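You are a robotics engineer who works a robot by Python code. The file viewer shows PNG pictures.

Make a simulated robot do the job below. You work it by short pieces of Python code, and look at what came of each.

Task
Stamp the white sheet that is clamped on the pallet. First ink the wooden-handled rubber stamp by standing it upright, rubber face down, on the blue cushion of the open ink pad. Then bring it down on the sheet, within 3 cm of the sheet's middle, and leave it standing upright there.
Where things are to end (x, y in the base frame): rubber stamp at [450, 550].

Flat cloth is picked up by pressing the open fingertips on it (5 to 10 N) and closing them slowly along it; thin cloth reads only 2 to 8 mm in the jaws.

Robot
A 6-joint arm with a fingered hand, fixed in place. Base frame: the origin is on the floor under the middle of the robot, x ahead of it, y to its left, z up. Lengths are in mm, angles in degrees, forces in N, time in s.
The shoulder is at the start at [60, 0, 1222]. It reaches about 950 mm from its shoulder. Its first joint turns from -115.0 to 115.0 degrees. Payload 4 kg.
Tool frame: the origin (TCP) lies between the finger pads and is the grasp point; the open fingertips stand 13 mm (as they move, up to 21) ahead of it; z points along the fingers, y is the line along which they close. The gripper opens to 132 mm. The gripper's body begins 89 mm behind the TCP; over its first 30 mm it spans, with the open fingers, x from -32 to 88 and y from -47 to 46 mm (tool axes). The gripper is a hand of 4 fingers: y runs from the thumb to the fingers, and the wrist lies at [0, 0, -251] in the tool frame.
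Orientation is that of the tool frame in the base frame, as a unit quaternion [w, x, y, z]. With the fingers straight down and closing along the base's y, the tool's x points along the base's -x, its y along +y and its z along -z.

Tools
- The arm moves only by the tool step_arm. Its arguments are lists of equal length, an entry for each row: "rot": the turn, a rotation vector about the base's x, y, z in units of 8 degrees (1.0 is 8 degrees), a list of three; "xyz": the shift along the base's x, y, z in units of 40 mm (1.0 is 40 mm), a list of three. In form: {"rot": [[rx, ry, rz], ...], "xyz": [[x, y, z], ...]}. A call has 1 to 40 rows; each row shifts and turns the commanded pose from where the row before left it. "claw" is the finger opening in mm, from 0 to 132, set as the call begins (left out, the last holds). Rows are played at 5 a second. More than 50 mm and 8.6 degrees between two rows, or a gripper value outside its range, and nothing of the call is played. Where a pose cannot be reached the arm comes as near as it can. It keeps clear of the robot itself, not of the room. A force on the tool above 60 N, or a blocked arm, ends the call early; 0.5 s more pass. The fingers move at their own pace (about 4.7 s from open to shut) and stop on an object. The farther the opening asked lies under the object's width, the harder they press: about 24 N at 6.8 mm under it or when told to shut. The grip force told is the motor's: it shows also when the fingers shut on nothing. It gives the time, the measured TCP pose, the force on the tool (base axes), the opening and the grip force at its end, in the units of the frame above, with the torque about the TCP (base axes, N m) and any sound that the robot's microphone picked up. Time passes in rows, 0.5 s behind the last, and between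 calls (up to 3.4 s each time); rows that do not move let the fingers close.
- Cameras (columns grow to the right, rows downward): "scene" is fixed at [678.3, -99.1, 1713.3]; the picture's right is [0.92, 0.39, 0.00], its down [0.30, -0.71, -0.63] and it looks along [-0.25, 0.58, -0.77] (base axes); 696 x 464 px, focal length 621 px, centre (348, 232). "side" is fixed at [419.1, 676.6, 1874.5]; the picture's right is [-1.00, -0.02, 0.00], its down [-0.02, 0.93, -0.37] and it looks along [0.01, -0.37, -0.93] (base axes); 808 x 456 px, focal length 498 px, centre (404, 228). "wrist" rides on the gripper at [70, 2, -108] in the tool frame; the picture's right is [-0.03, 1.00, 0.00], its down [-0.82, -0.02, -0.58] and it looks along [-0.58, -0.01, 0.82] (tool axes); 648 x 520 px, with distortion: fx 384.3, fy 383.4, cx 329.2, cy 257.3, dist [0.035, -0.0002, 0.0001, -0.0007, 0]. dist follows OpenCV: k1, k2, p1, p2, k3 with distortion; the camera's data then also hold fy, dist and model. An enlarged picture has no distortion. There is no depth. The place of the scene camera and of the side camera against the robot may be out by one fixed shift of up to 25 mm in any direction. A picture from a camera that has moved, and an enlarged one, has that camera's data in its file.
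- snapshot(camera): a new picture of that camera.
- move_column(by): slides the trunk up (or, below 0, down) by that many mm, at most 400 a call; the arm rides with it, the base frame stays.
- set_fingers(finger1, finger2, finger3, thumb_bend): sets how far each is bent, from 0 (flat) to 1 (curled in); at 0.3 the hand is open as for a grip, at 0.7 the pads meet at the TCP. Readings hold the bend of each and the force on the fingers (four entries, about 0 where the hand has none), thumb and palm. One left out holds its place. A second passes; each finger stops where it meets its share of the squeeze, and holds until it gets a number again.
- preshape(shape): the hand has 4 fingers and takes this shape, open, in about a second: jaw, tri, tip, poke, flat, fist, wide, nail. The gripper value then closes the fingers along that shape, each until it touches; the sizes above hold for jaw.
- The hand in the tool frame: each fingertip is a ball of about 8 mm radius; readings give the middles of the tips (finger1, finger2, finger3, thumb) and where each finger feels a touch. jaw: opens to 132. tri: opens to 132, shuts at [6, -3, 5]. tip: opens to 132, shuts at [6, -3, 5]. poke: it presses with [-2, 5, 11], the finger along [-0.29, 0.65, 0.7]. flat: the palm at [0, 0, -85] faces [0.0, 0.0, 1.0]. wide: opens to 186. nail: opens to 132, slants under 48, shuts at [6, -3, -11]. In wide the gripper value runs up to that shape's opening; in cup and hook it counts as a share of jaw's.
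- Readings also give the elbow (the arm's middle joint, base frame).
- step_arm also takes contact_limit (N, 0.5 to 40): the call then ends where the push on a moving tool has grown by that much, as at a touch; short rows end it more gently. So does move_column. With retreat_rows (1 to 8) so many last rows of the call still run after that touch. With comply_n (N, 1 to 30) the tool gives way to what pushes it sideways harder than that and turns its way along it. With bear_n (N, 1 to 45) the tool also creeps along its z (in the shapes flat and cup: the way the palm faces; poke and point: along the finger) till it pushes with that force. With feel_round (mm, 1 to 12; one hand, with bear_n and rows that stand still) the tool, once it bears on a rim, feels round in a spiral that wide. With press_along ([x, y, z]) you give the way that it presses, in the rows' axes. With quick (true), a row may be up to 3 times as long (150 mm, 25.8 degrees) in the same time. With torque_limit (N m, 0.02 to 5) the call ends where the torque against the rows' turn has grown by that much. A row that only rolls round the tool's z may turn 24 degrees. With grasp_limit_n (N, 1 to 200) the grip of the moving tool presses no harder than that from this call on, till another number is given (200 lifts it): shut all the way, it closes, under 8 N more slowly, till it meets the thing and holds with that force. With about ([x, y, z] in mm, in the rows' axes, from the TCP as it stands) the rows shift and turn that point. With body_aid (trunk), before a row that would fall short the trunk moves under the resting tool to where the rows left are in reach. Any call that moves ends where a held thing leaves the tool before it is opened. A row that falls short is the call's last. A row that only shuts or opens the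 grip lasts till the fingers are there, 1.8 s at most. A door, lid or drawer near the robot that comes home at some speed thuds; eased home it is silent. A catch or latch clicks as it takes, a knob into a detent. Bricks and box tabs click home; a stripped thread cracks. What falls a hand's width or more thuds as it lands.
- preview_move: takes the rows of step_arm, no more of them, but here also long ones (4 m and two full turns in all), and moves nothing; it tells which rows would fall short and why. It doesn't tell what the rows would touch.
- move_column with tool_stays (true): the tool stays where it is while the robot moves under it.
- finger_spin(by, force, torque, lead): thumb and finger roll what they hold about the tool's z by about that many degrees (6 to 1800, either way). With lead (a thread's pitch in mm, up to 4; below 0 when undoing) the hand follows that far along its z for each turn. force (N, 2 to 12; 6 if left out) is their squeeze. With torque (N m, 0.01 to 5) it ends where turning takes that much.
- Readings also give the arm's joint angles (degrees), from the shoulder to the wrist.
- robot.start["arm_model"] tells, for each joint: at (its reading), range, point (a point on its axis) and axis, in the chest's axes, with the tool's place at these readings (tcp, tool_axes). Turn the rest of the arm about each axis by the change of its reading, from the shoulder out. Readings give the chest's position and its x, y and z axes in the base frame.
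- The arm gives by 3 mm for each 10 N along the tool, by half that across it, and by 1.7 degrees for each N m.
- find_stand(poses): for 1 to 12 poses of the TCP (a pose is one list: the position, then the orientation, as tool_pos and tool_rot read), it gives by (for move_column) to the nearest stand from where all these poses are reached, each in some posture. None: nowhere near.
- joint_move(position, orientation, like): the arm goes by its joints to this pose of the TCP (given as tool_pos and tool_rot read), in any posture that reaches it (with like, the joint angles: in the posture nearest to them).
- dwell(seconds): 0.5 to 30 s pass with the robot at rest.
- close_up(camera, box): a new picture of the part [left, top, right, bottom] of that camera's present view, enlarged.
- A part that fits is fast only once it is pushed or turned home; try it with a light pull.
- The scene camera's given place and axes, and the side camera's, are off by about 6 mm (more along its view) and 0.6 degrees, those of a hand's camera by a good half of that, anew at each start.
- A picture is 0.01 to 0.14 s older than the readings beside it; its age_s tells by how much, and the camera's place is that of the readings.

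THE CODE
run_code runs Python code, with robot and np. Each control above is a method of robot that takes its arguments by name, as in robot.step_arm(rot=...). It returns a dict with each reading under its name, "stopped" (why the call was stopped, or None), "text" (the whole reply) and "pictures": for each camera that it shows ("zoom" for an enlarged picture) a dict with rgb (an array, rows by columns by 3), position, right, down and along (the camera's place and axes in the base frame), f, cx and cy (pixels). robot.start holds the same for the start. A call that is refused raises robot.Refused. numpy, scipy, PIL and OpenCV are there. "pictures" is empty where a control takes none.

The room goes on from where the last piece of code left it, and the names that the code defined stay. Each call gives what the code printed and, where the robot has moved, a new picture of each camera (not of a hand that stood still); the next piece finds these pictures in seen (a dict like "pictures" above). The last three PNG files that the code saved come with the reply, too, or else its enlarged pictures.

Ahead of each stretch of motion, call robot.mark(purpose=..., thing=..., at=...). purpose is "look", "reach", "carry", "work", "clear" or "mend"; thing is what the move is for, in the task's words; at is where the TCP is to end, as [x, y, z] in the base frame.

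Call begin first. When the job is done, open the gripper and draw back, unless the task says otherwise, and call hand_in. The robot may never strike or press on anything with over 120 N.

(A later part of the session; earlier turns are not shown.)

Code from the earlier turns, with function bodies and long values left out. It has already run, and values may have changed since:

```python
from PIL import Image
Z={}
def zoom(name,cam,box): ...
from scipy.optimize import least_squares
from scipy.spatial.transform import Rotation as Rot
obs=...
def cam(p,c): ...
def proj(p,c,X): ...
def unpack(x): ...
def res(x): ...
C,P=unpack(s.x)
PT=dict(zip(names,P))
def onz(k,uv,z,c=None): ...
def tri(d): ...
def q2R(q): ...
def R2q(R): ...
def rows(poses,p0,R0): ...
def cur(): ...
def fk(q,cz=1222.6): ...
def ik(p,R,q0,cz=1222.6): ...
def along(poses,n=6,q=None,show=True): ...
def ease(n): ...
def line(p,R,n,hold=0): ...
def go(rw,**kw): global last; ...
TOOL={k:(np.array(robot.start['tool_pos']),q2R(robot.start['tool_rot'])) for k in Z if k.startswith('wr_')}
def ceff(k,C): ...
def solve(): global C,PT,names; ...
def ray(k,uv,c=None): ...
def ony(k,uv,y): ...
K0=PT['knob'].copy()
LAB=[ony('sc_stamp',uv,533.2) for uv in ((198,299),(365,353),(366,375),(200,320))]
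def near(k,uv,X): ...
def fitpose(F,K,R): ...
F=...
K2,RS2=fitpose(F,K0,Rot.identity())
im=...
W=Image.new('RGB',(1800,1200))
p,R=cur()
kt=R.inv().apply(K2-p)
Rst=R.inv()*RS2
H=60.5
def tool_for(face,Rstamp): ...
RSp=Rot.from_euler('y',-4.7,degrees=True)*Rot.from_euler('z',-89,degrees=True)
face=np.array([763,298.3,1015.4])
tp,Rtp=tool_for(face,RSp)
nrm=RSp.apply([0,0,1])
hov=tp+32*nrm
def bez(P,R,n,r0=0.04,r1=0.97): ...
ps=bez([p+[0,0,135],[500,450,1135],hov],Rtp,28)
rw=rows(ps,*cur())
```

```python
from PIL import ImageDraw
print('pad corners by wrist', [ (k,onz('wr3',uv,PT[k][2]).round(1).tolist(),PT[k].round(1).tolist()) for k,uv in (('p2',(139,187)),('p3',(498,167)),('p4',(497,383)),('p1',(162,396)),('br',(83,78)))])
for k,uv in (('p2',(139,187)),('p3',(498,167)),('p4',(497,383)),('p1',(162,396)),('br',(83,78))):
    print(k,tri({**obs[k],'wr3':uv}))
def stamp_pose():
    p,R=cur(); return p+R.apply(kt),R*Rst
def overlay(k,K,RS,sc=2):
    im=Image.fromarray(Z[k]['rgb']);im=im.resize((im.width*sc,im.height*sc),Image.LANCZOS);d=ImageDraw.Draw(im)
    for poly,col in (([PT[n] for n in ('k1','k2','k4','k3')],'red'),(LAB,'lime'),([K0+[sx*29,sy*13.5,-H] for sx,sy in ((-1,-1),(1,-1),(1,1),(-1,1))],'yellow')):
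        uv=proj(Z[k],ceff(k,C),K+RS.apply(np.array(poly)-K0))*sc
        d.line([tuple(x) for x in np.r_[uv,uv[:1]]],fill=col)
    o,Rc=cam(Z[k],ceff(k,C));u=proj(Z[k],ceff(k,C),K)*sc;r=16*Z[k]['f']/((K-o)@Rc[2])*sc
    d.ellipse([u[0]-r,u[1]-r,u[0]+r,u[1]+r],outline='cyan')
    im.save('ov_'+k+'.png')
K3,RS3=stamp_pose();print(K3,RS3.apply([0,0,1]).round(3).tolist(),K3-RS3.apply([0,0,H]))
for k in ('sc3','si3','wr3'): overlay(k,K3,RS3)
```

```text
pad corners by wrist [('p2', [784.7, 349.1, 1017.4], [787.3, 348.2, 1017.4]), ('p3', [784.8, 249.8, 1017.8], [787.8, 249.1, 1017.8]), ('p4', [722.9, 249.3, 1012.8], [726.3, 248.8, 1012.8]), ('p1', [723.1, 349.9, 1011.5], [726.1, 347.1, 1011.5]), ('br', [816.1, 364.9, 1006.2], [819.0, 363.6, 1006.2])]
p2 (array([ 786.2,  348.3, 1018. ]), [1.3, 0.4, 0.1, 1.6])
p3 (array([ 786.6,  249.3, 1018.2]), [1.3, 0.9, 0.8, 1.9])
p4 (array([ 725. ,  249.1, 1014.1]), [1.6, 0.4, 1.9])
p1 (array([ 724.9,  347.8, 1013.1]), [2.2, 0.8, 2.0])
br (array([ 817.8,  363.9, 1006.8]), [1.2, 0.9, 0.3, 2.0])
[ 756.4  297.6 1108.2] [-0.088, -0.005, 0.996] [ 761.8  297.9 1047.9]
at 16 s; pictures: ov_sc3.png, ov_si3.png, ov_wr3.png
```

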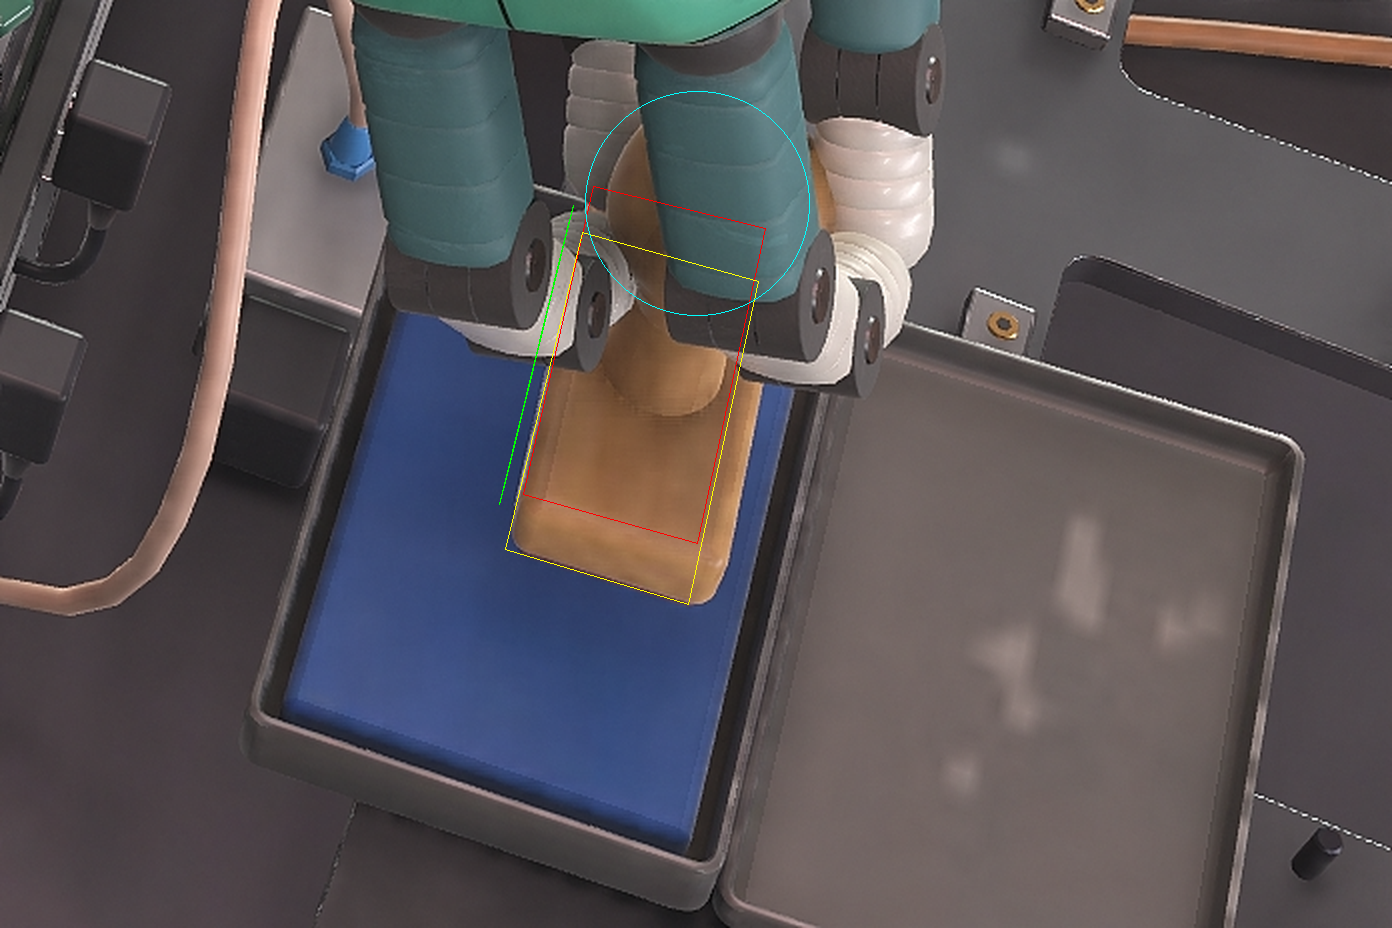

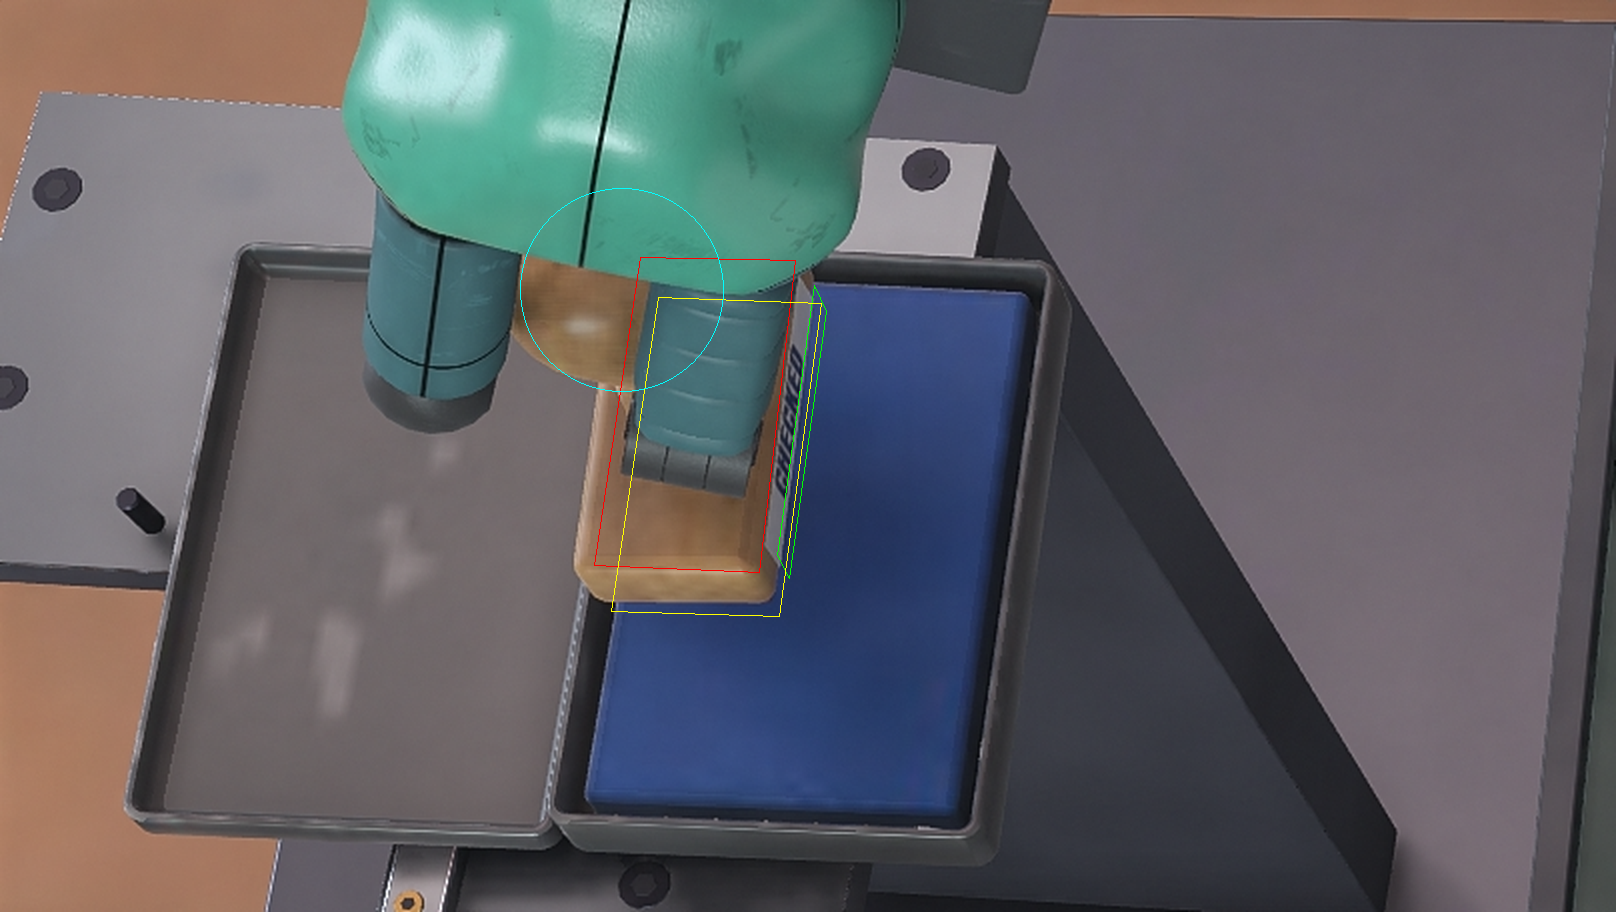

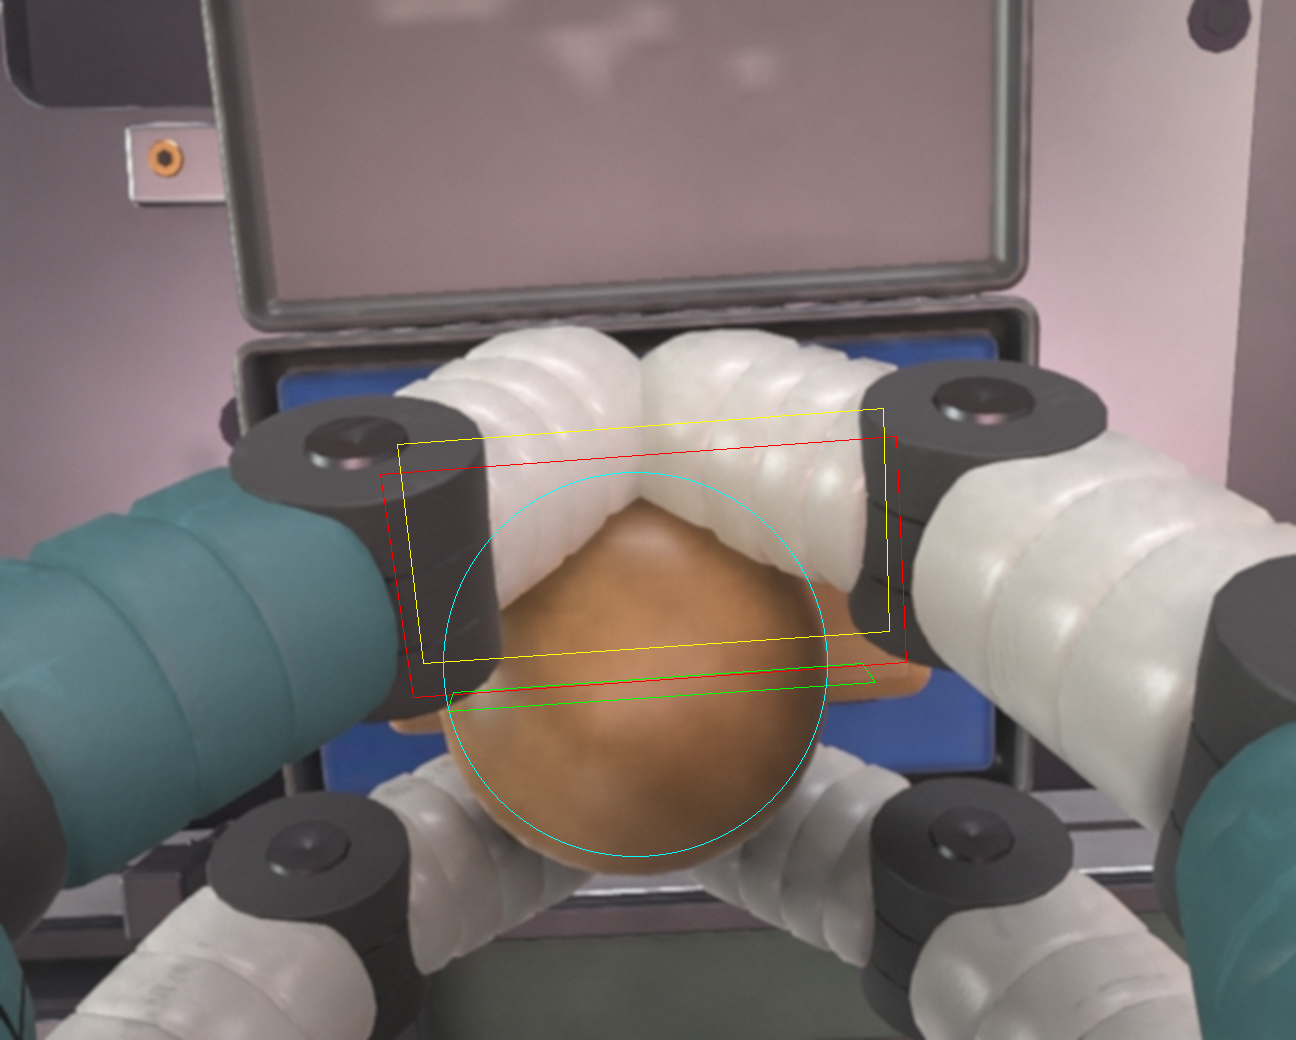

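```python
face=np.array([760.5,298.8,1015.4])
tp,Rtp=tool_for(face,RSp)
def descend(t,Rt,n,nf=8,gap=4.5,over=6):
    p0,R0=cur();rv=(Rt*R0.inv()).as_rotvec();a=t+gap*n
    w=np.r_[0.5,np.ones(nf-3),0.7,0.4];w=np.cumsum(w)/w.sum()
    ps=[(p0+(a-p0)*s,Rot.from_rotvec(rv*s)*R0) for s in w]
    ps+=[(a-n*i,Rt) for i in range(1,int(gap+over)+1)]
    return rows(ps,p0,R0)
robot.mark(purpose='work',thing='ink the rubber stamp on the blue cushion',at=tp.round().tolist())
go(descend(tp,Rtp,nrm),contact_limit=4)
K,RS=stamp_pose();print('face',K-RS.apply([0,0,H]),RS.apply([0,0,1]).round(3).tolist())
zoom('sc4','scene',[470,305,610,425]);zoom('si4','side',[175,150,285,235]);zoom('wr4','wrist',[165,70,495,335]);TOOL['wr4']=cur()
```

```text
t: 19.6
tool_pos: [757.3, 299.8, 1076.2]
tool_rot: [-0.005, 0.98, -0.016, 0.198]
force: [-0.5, 0.0, 1.1]
wrist_torque: [-0.02, 0.0, 0.01]
grip_width: 1.0
finger_force: 14.2
shape: tri
bend: [0.71, 0.7, 0.7, 0.71]
finger forces: [18.3, 12.1, 13.7, 0.0, 0.1, 0.0]
fingertips: [[18.5, 7.1, 3.6], [-17.6, 8.9, 3.2], [-17.6, -8.3, 5.7], [19.2, -4.3, 4.3]]
touch: [[15.0, 3.6, 4.1], [-14.0, 5.6, 4.2], [-14.2, -7.8, 5.5], -]
joint angles: [-26.5, 65.5, 0.0, 39.7, -12.1, 54.6, 123.7]
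elbow: [390.0, 163.2, 1349.7]
joints allow a turn about the tool's z of: [40.0, -290.0]
trunk travel left (down, up): [-929.0, 61.0]
chest position: [-0.2, -0.0, 1222.5]
chest axes: [[1.0, 0.0, 0.0001], [0.0, 1.0, 0.0], [-0.0001, 0.0, 1.0]]
stopped in row 18: the force on the tool changed by as much as was asked; the commanded pose now lies on the row's line, as far along as the tool got
face [ 760.1  299.9 1014.3] [-0.08, -0.003, 0.997]
sc4 (464, 696, 3) {'position': array([ 678.3,  -99.1, 1713.3]), 'right': array([0.9, 0.4, 0. ]), 'down': array([ 0.3, -0.7, -0.6]), 'along': array([-0.2,  0.6, -0.8]), 'f': 2402.7, 'cx': -394.4, 'cy': -282.3, 'age_s': 0.036}
si4 (456, 808, 3) {'position': array([ 419.1,  676.6, 1874.5]), 'right': array([-1., -0.,  0.]), 'down': array([-0. ,  0.9, -0.4]), 'along': array([ 0. , -0.4, -0.9]), 'f': 2673.6, 'cx': 1337.5, 'cy': 418.4, 'age_s': 0.044}
wr4 (520, 648, 3) {'position': array([ 779. ,  294.4, 1202. ]), 'right': array([-0.1, -1. , -0. ]), 'down': array([-1. ,  0. ,  0.2]), 'along': array([-0.2,  0. , -1. ]), 'f': 756.7, 'cx': 322.1, 'cy': 366.5, 'age_s': 0.024}
at 20 s; pictures: scene, wrist, side, sc4.png, si4.png, wr4.png
```

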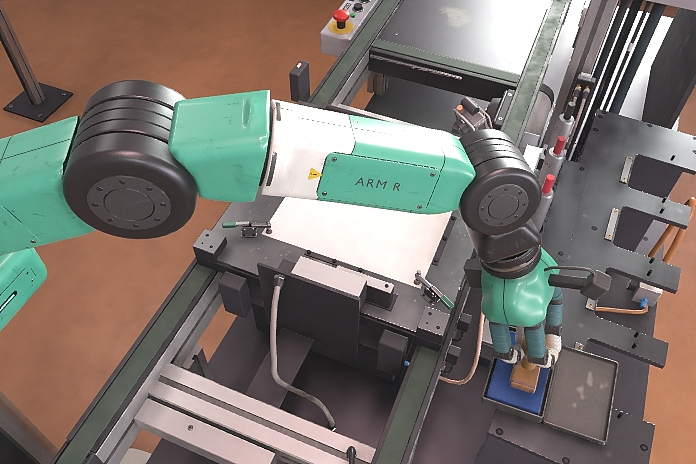

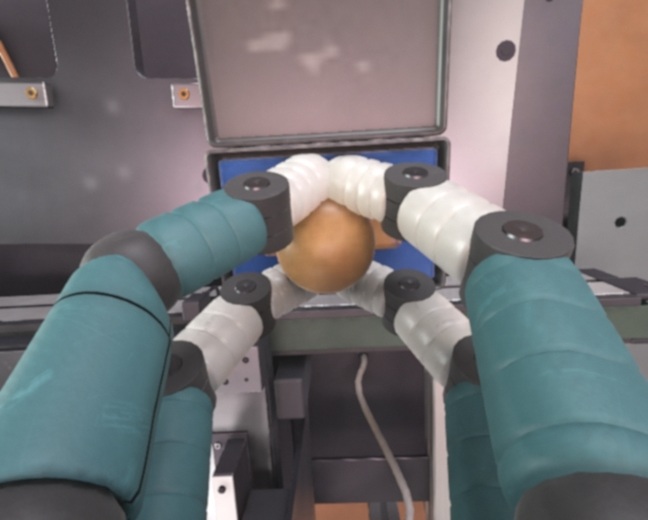

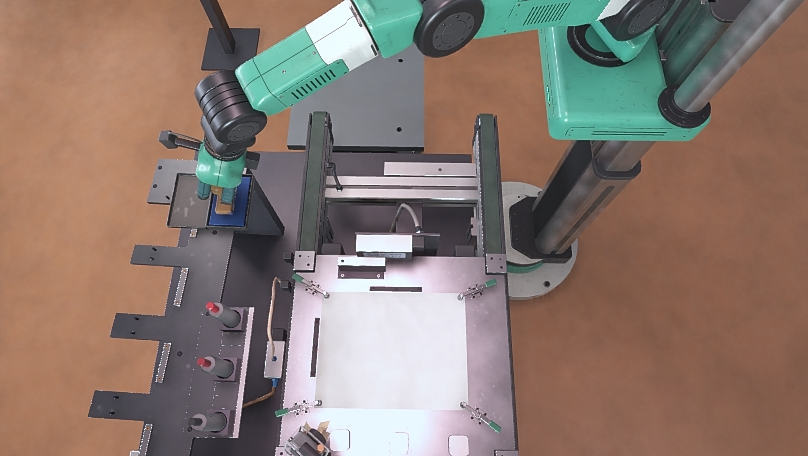

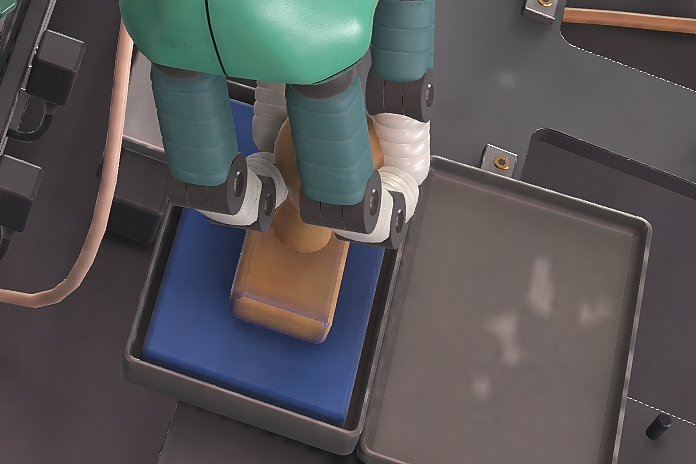

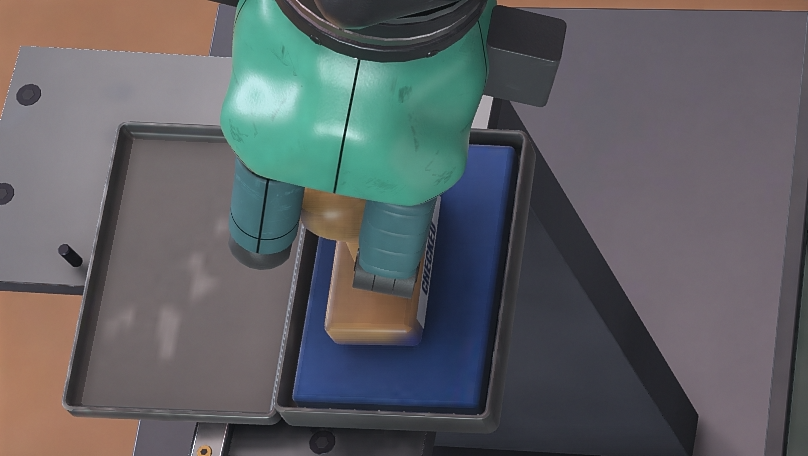

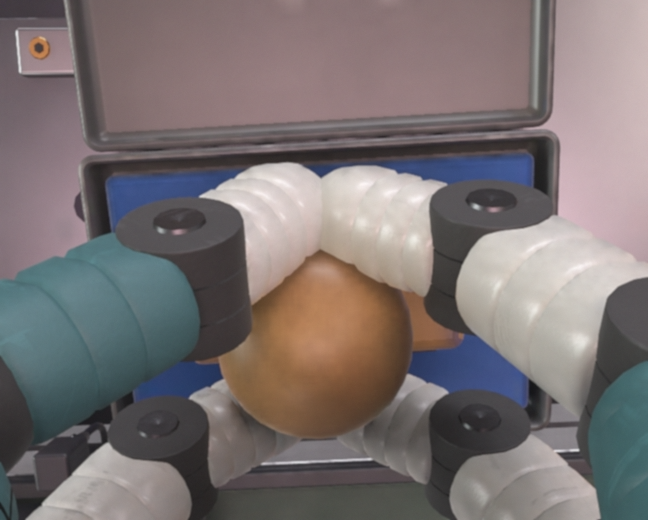

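```python
d=(-nrm*1.0/40).tolist()
go(dict(xyz=[d,d]+[[0,0,0]]*5,rot=[[0,0,0]]*7))
K,RS=stamp_pose();print('face',K-RS.apply([0,0,H]),RS.apply([0,0,1]).round(3).tolist())
zoom('sc5','scene',[470,305,610,425]);zoom('si5','side',[175,150,285,235]);zoom('wr5','wrist',[165,70,495,335]);TOOL['wr5']=cur()
```

```text
t: 21.0
tool_pos: [757.5, 299.5, 1076.1]
tool_rot: [-0.004, 0.98, -0.016, 0.2]
force: [-0.6, 0.7, 2.6]
mean force: [-0.79, 0.91, 2.82]
wrist_torque: [-0.03, 0.0, 0.02]
grip_width: 0.3
finger_force: 14.1
shape: tri
bend: [0.71, 0.7, 0.7, 0.71]
finger forces: [19.2, 11.9, 14.2, 0.1, 0.1, 0.0]
fingertips: [[18.5, 7.1, 3.6], [-17.6, 8.9, 3.2], [-18.4, -8.2, 3.7], [19.2, -4.3, 4.3]]
touch: [[15.7, 2.6, 4.2], [-14.0, 6.2, 4.5], [-14.6, -5.6, 5.1], -]
joint angles: [-26.5, 65.4, 0.0, 40.0, -12.1, 54.3, 123.7]
elbow: [392.0, 164.1, 1349.4]
joints allow a turn about the tool's z of: [40.0, -290.0]
trunk travel left (down, up): [-929.0, 61.0]
chest position: [-0.5, -0.0, 1222.6]
chest axes: [[1.0, 0.0, 0.0004], [0.0, 1.0, 0.0], [-0.0004, 0.0, 1.0]]
face [ 760.6  299.5 1014.2] [-0.084, -0.001, 0.996]
sc5 (464, 696, 3) {'position': array([ 678.3,  -99.1, 1713.3]), 'right': array([0.9, 0.4, 0. ]), 'down': array([ 0.3, -0.7, -0.6]), 'along': array([-0.2,  0.6, -0.8]), 'f': 2402.7, 'cx': -394.4, 'cy': -282.3, 'age_s': 0.045}
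si5 (456, 808, 3) {'position': array([ 419.1,  676.6, 1874.5]), 'right': array([-1., -0.,  0.]), 'down': array([-0. ,  0.9, -0.4]), 'along': array([ 0. , -0.4, -0.9]), 'f': 2673.6, 'cx': 1337.5, 'cy': 418.4, 'age_s': 0.019}
wr5 (520, 648, 3) {'position': array([ 778.5,  295.1, 1202.5]), 'right': array([-0.1, -1. , -0. ]), 'down': array([-1. ,  0. ,  0.2]), 'along': array([-0.2,  0. , -1. ]), 'f': 756.7, 'cx': 322.1, 'cy': 366.5, 'age_s': 0.032}
at 21 s; pictures: scene, wrist, side, sc5.png, si5.png, wr5.png
```

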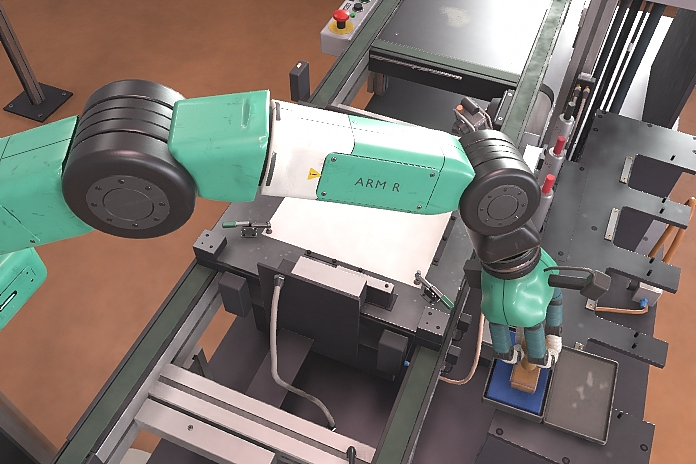

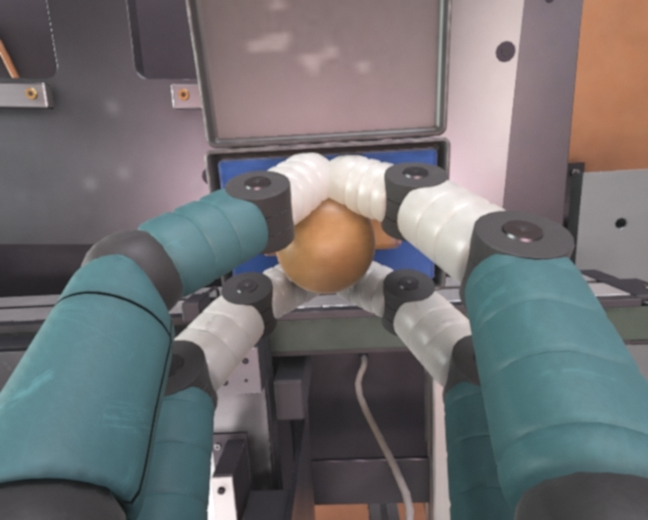

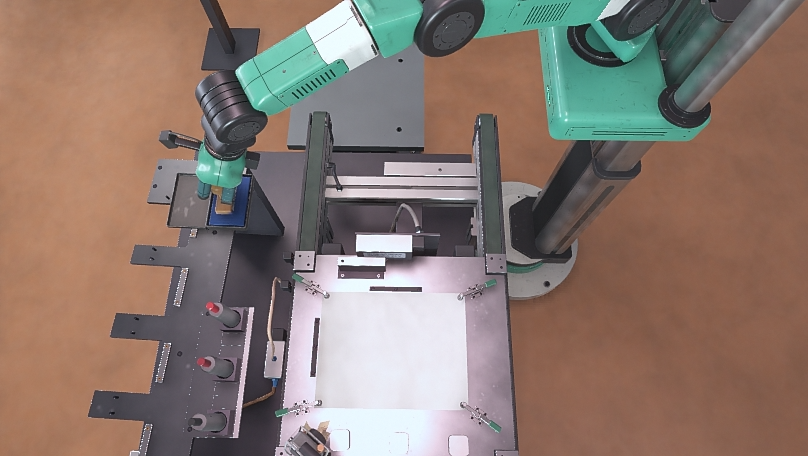

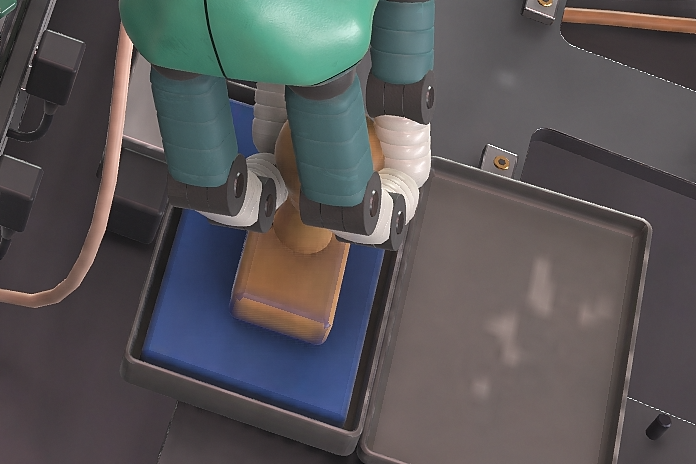

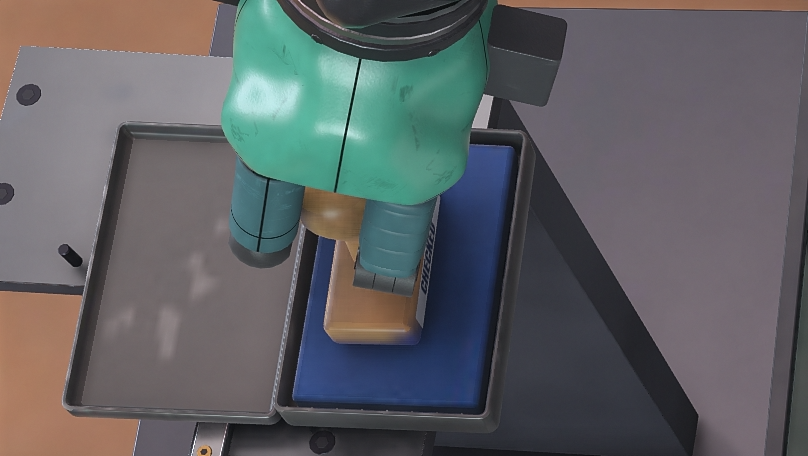

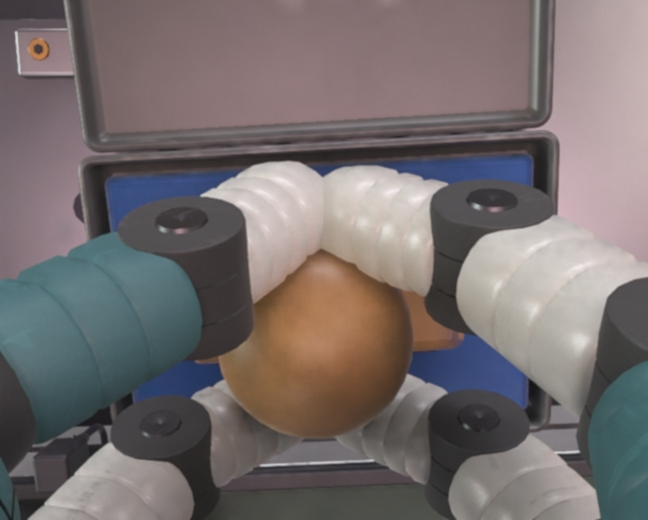

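```python
robot.mark(purpose='work',thing='stand the rubber stamp upright on the blue cushion',at=tp.round().tolist())
u=(nrm*0.75/40).tolist()
go(dict(xyz=[[0,0,0],u,u]+[[0,0,0]]*4,rot=[[0,0,0]]*7),claw=26)
zoom('sc6','scene',[470,305,610,425]);zoom('si6','side',[175,150,285,235]);zoom('wr6','wrist',[165,70,495,335]);TOOL['wr6']=cur()
```

```text
t: 23.2
tool_pos: [756.9, 300.5, 1075.6]
tool_rot: [-0.005, 0.98, -0.016, 0.199]
force: [0.0, -1.0, -0.2]
mean force: [0.12, -0.23, -0.06]
wrist_torque: [-0.02, 0.03, 0.0]
grip_width: 26.0
finger_force: 0.1
shape: tri
bend: [0.62, 0.62, 0.62, 0.62]
finger forces: [0.1, 0.0, 0.1, 0.0, 0.0, 0.0]
fingertips: [[18.2, 20.6, 5.8], [-18.5, 20.7, 4.4], [-18.2, -21.6, 5.0], [18.7, -21.4, 5.0]]
joint angles: [-26.5, 65.7, 0.0, 39.4, -12.1, 54.7, 123.6]
elbow: [392.7, 164.0, 1346.4]
joints allow a turn about the tool's z of: [40.0, -290.0]
trunk travel left (down, up): [-929.0, 61.0]
chest position: [-0.1, -0.0, 1222.6]
chest axes: [[1.0, 0.0, 0.0], [0.0, 1.0, 0.0], [0.0, 0.0, 1.0]]
sc6 (464, 696, 3) {'position': array([ 678.3,  -99.1, 1713.3]), 'right': array([0.9, 0.4, 0. ]), 'down': array([ 0.3, -0.7, -0.6]), 'along': array([-0.2,  0.6, -0.8]), 'f': 2402.7, 'cx': -394.4, 'cy': -282.3, 'age_s': 0.047}
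si6 (456, 808, 3) {'position': array([ 419.1,  676.6, 1874.5]), 'right': array([-1., -0.,  0.]), 'down': array([-0. ,  0.9, -0.4]), 'along': array([ 0. , -0.4, -0.9]), 'f': 2673.6, 'cx': 1337.5, 'cy': 418.4, 'age_s': 0.021}
wr6 (520, 648, 3) {'position': array([ 779.4,  294.2, 1201.3]), 'right': array([-0.1, -1. , -0. ]), 'down': array([-1. ,  0. ,  0.2]), 'along': array([-0.2,  0. , -1. ]), 'f': 756.7, 'cx': 322.1, 'cy': 366.5, 'age_s': 0.035}
at 23 s; pictures: scene, wrist, side, sc6.png, si6.png, wr6.png
```

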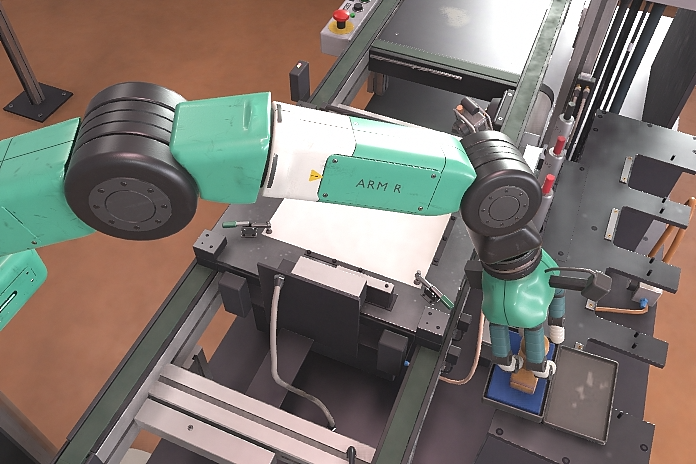

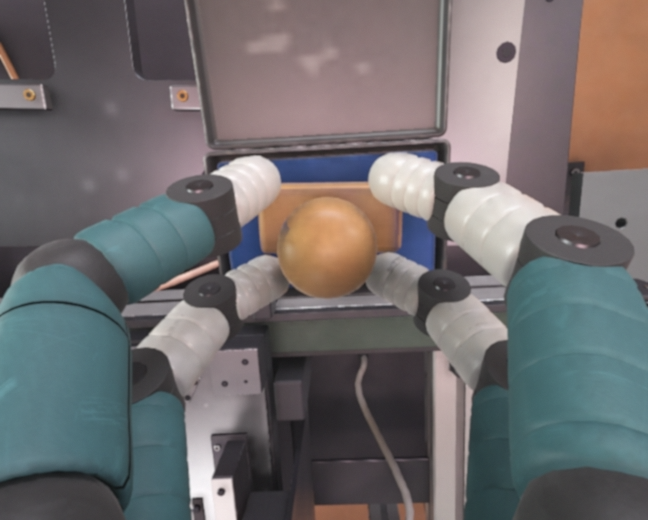

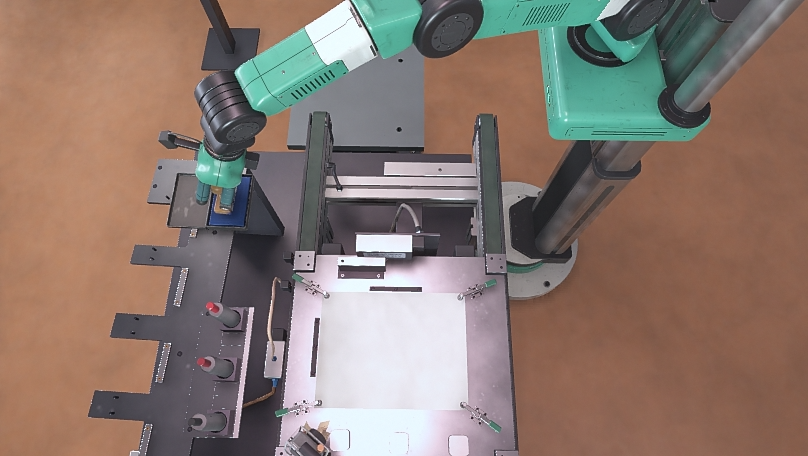

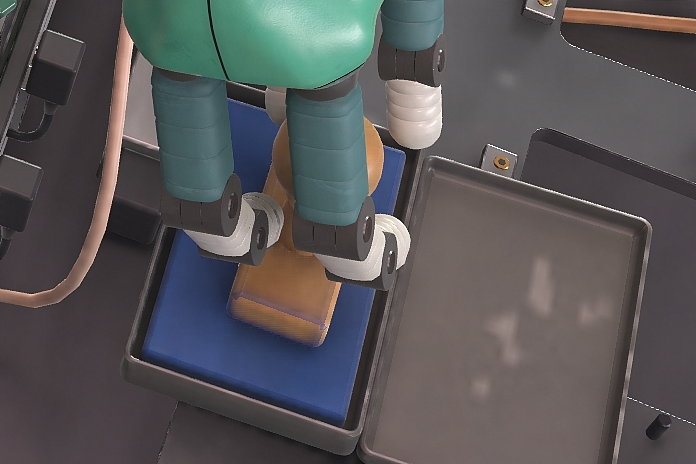

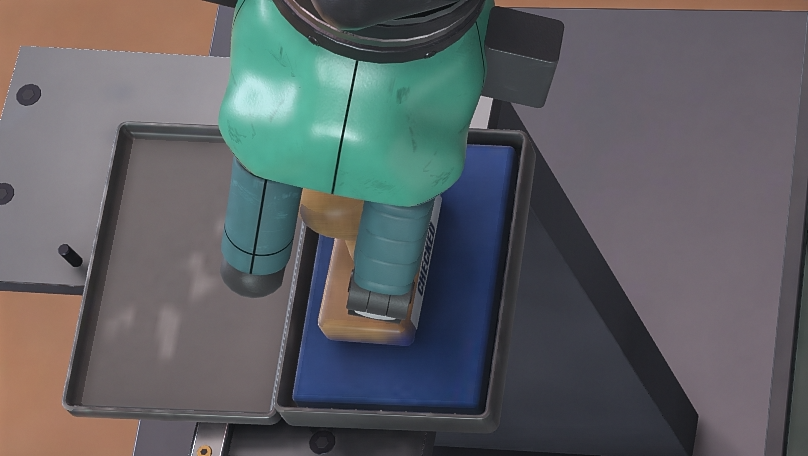

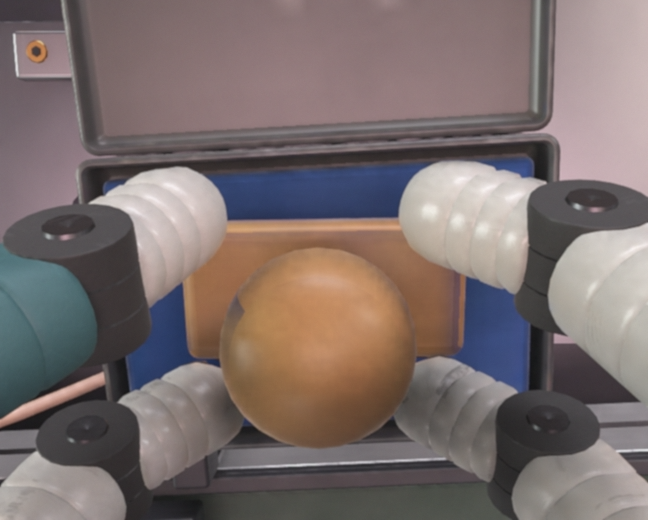

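```python
robot.mark(purpose='reach',thing='rubber stamp',at=tp.round().tolist())
u=(np.array([-0.3,-0.2,1.0])/40).tolist()
go(dict(xyz=[u,u]+[[0,0,0]]*6,rot=[[0,0,0]]*8),claw=0,grasp_limit_n=14)
zoom('sc7','scene',[470,305,610,425]);zoom('si7','side',[175,150,285,235]);zoom('wr7','wrist',[165,70,495,335]);TOOL['wr7']=cur()
```

```text
t: 25.0
tool_pos: [757.6, 298.6, 1076.7]
tool_rot: [-0.005, 0.98, -0.016, 0.199]
force: [-0.4, 0.6, 0.3]
mean force: [0.08, -0.07, 0.2]
wrist_torque: [-0.01, 0.01, -0.02]
grip_width: 1.6
finger_force: 9.9
shape: tri
bend: [0.71, 0.7, 0.69, 0.71]
finger forces: [11.2, 10.6, 10.7, 0.2, 10.3, 0.0]
fingertips: [[18.2, 6.0, 3.6], [-17.5, 6.8, 5.2], [-18.0, -9.9, 5.4], [18.9, -6.2, 3.8]]
touch: [[15.3, 2.8, 3.5], [-13.9, 5.1, 4.3], [-14.1, -7.0, 4.2], [16.3, -2.8, 4.5]]
joint angles: [-26.5, 65.4, 0.0, 39.8, -12.1, 54.6, 123.6]
elbow: [391.1, 165.1, 1349.1]
joints allow a turn about the tool's z of: [40.0, -290.0]
trunk travel left (down, up): [-929.0, 61.0]
chest position: [-0.1, -0.0, 1222.6]
chest axes: [[1.0, 0.0, 0.0], [0.0, 1.0, 0.0], [0.0, 0.0, 1.0]]
sc7 (464, 696, 3) {'position': array([ 678.3,  -99.1, 1713.3]), 'right': array([0.9, 0.4, 0. ]), 'down': array([ 0.3, -0.7, -0.6]), 'along': array([-0.2,  0.6, -0.8]), 'f': 2402.7, 'cx': -394.4, 'cy': -282.3, 'age_s': 0.049}
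si7 (456, 808, 3) {'position': array([ 419.1,  676.6, 1874.5]), 'right': array([-1., -0.,  0.]), 'down': array([-0. ,  0.9, -0.4]), 'along': array([ 0. , -0.4, -0.9]), 'f': 2673.6, 'cx': 1337.5, 'cy': 418.4, 'age_s': 0.023}
wr7 (520, 648, 3) {'position': array([ 779.8,  294. , 1204.3]), 'right': array([-0.1, -1. , -0. ]), 'down': array([-1. ,  0. ,  0.2]), 'along': array([-0.2,  0. , -1. ]), 'f': 756.7, 'cx': 322.1, 'cy': 366.5, 'age_s': 0.037}
at 25 s; pictures: scene, wrist, side, sc7.png, si7.png, wr7.png
```

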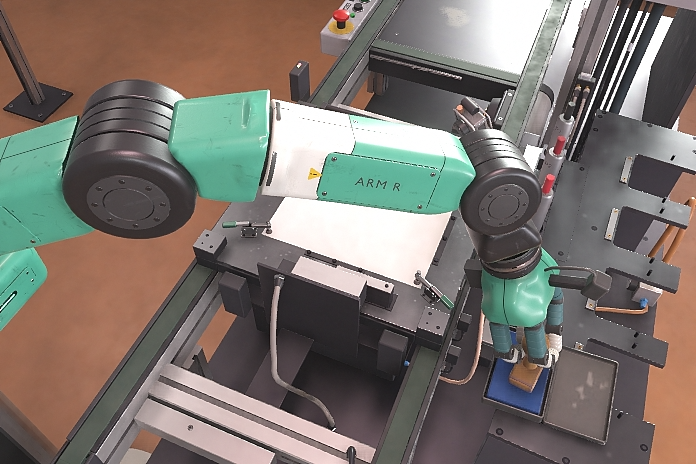

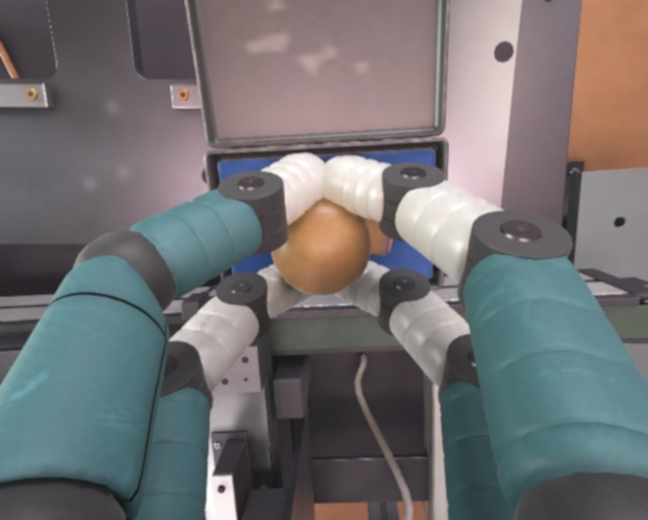

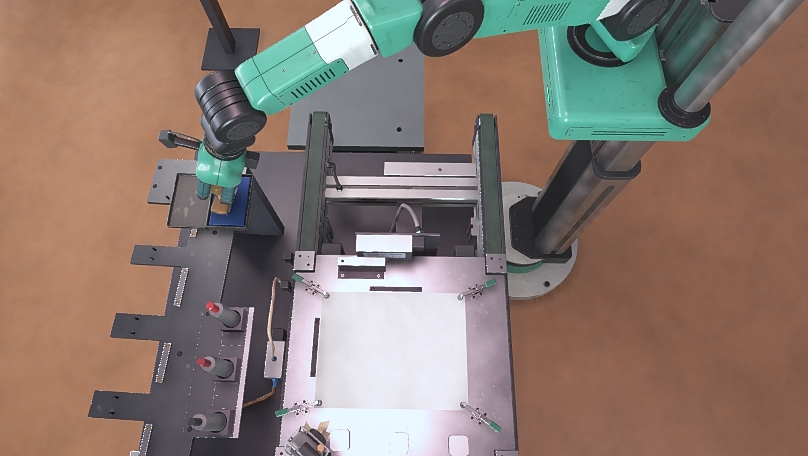

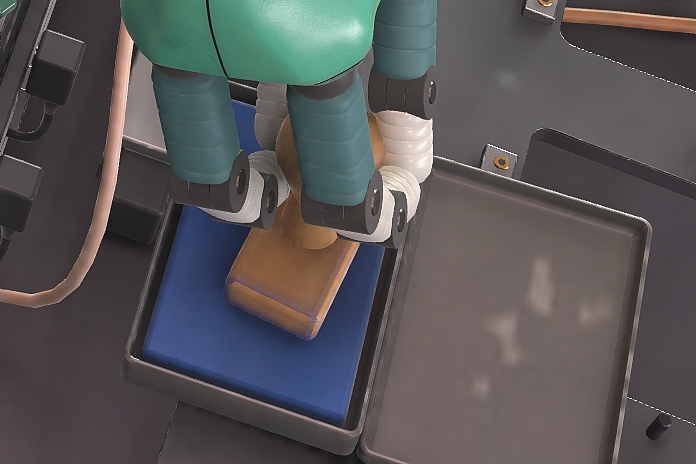

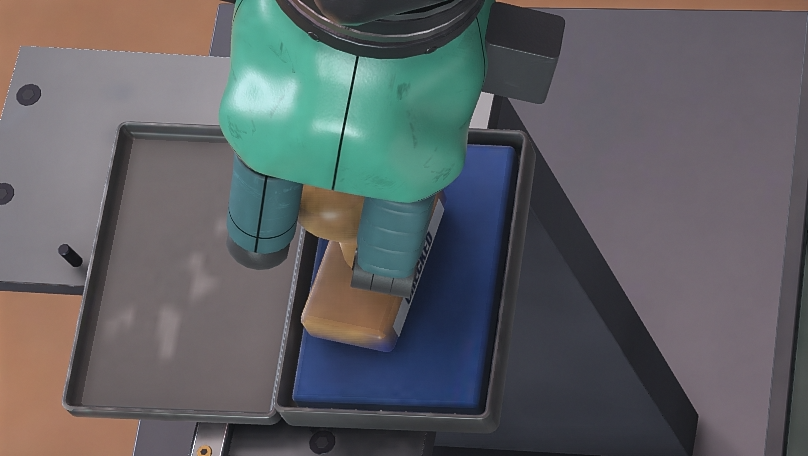

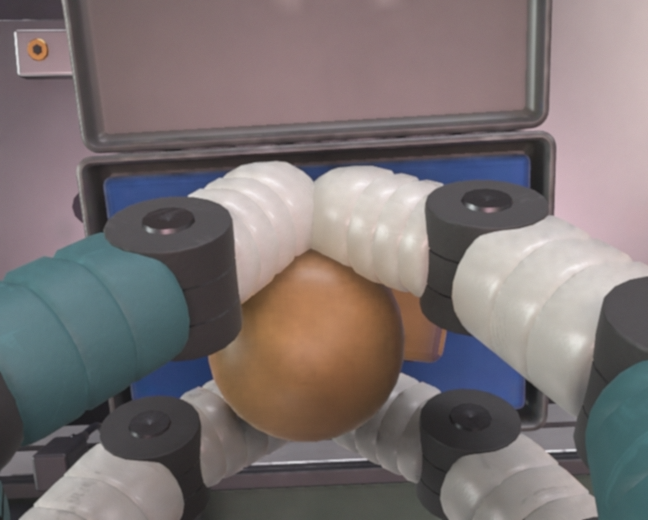

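```python
def grid(items,name,sc=4):
    ims=[]
    for k,b in items:
        m=Image.fromarray(Z[k]['rgb']).crop(b).resize(((b[2]-b[0])*sc,(b[3]-b[1])*sc),Image.LANCZOS);ims.append(m)
    w,h=ims[0].size;W=Image.new('RGB',(2*w,h*((len(ims)+1)//2)))
    for i,m in enumerate(ims): W.paste(m,(w*(i%2),h*(i//2)))
    W.save(name)
grid([('sc6',(200,200,400,360)),('sc7',(200,200,400,360)),('si6',(270,190,470,350)),('si7',(270,195,470,355))],'cmp.png')
```

```text
at 25 s; pictures: cmp.png
```

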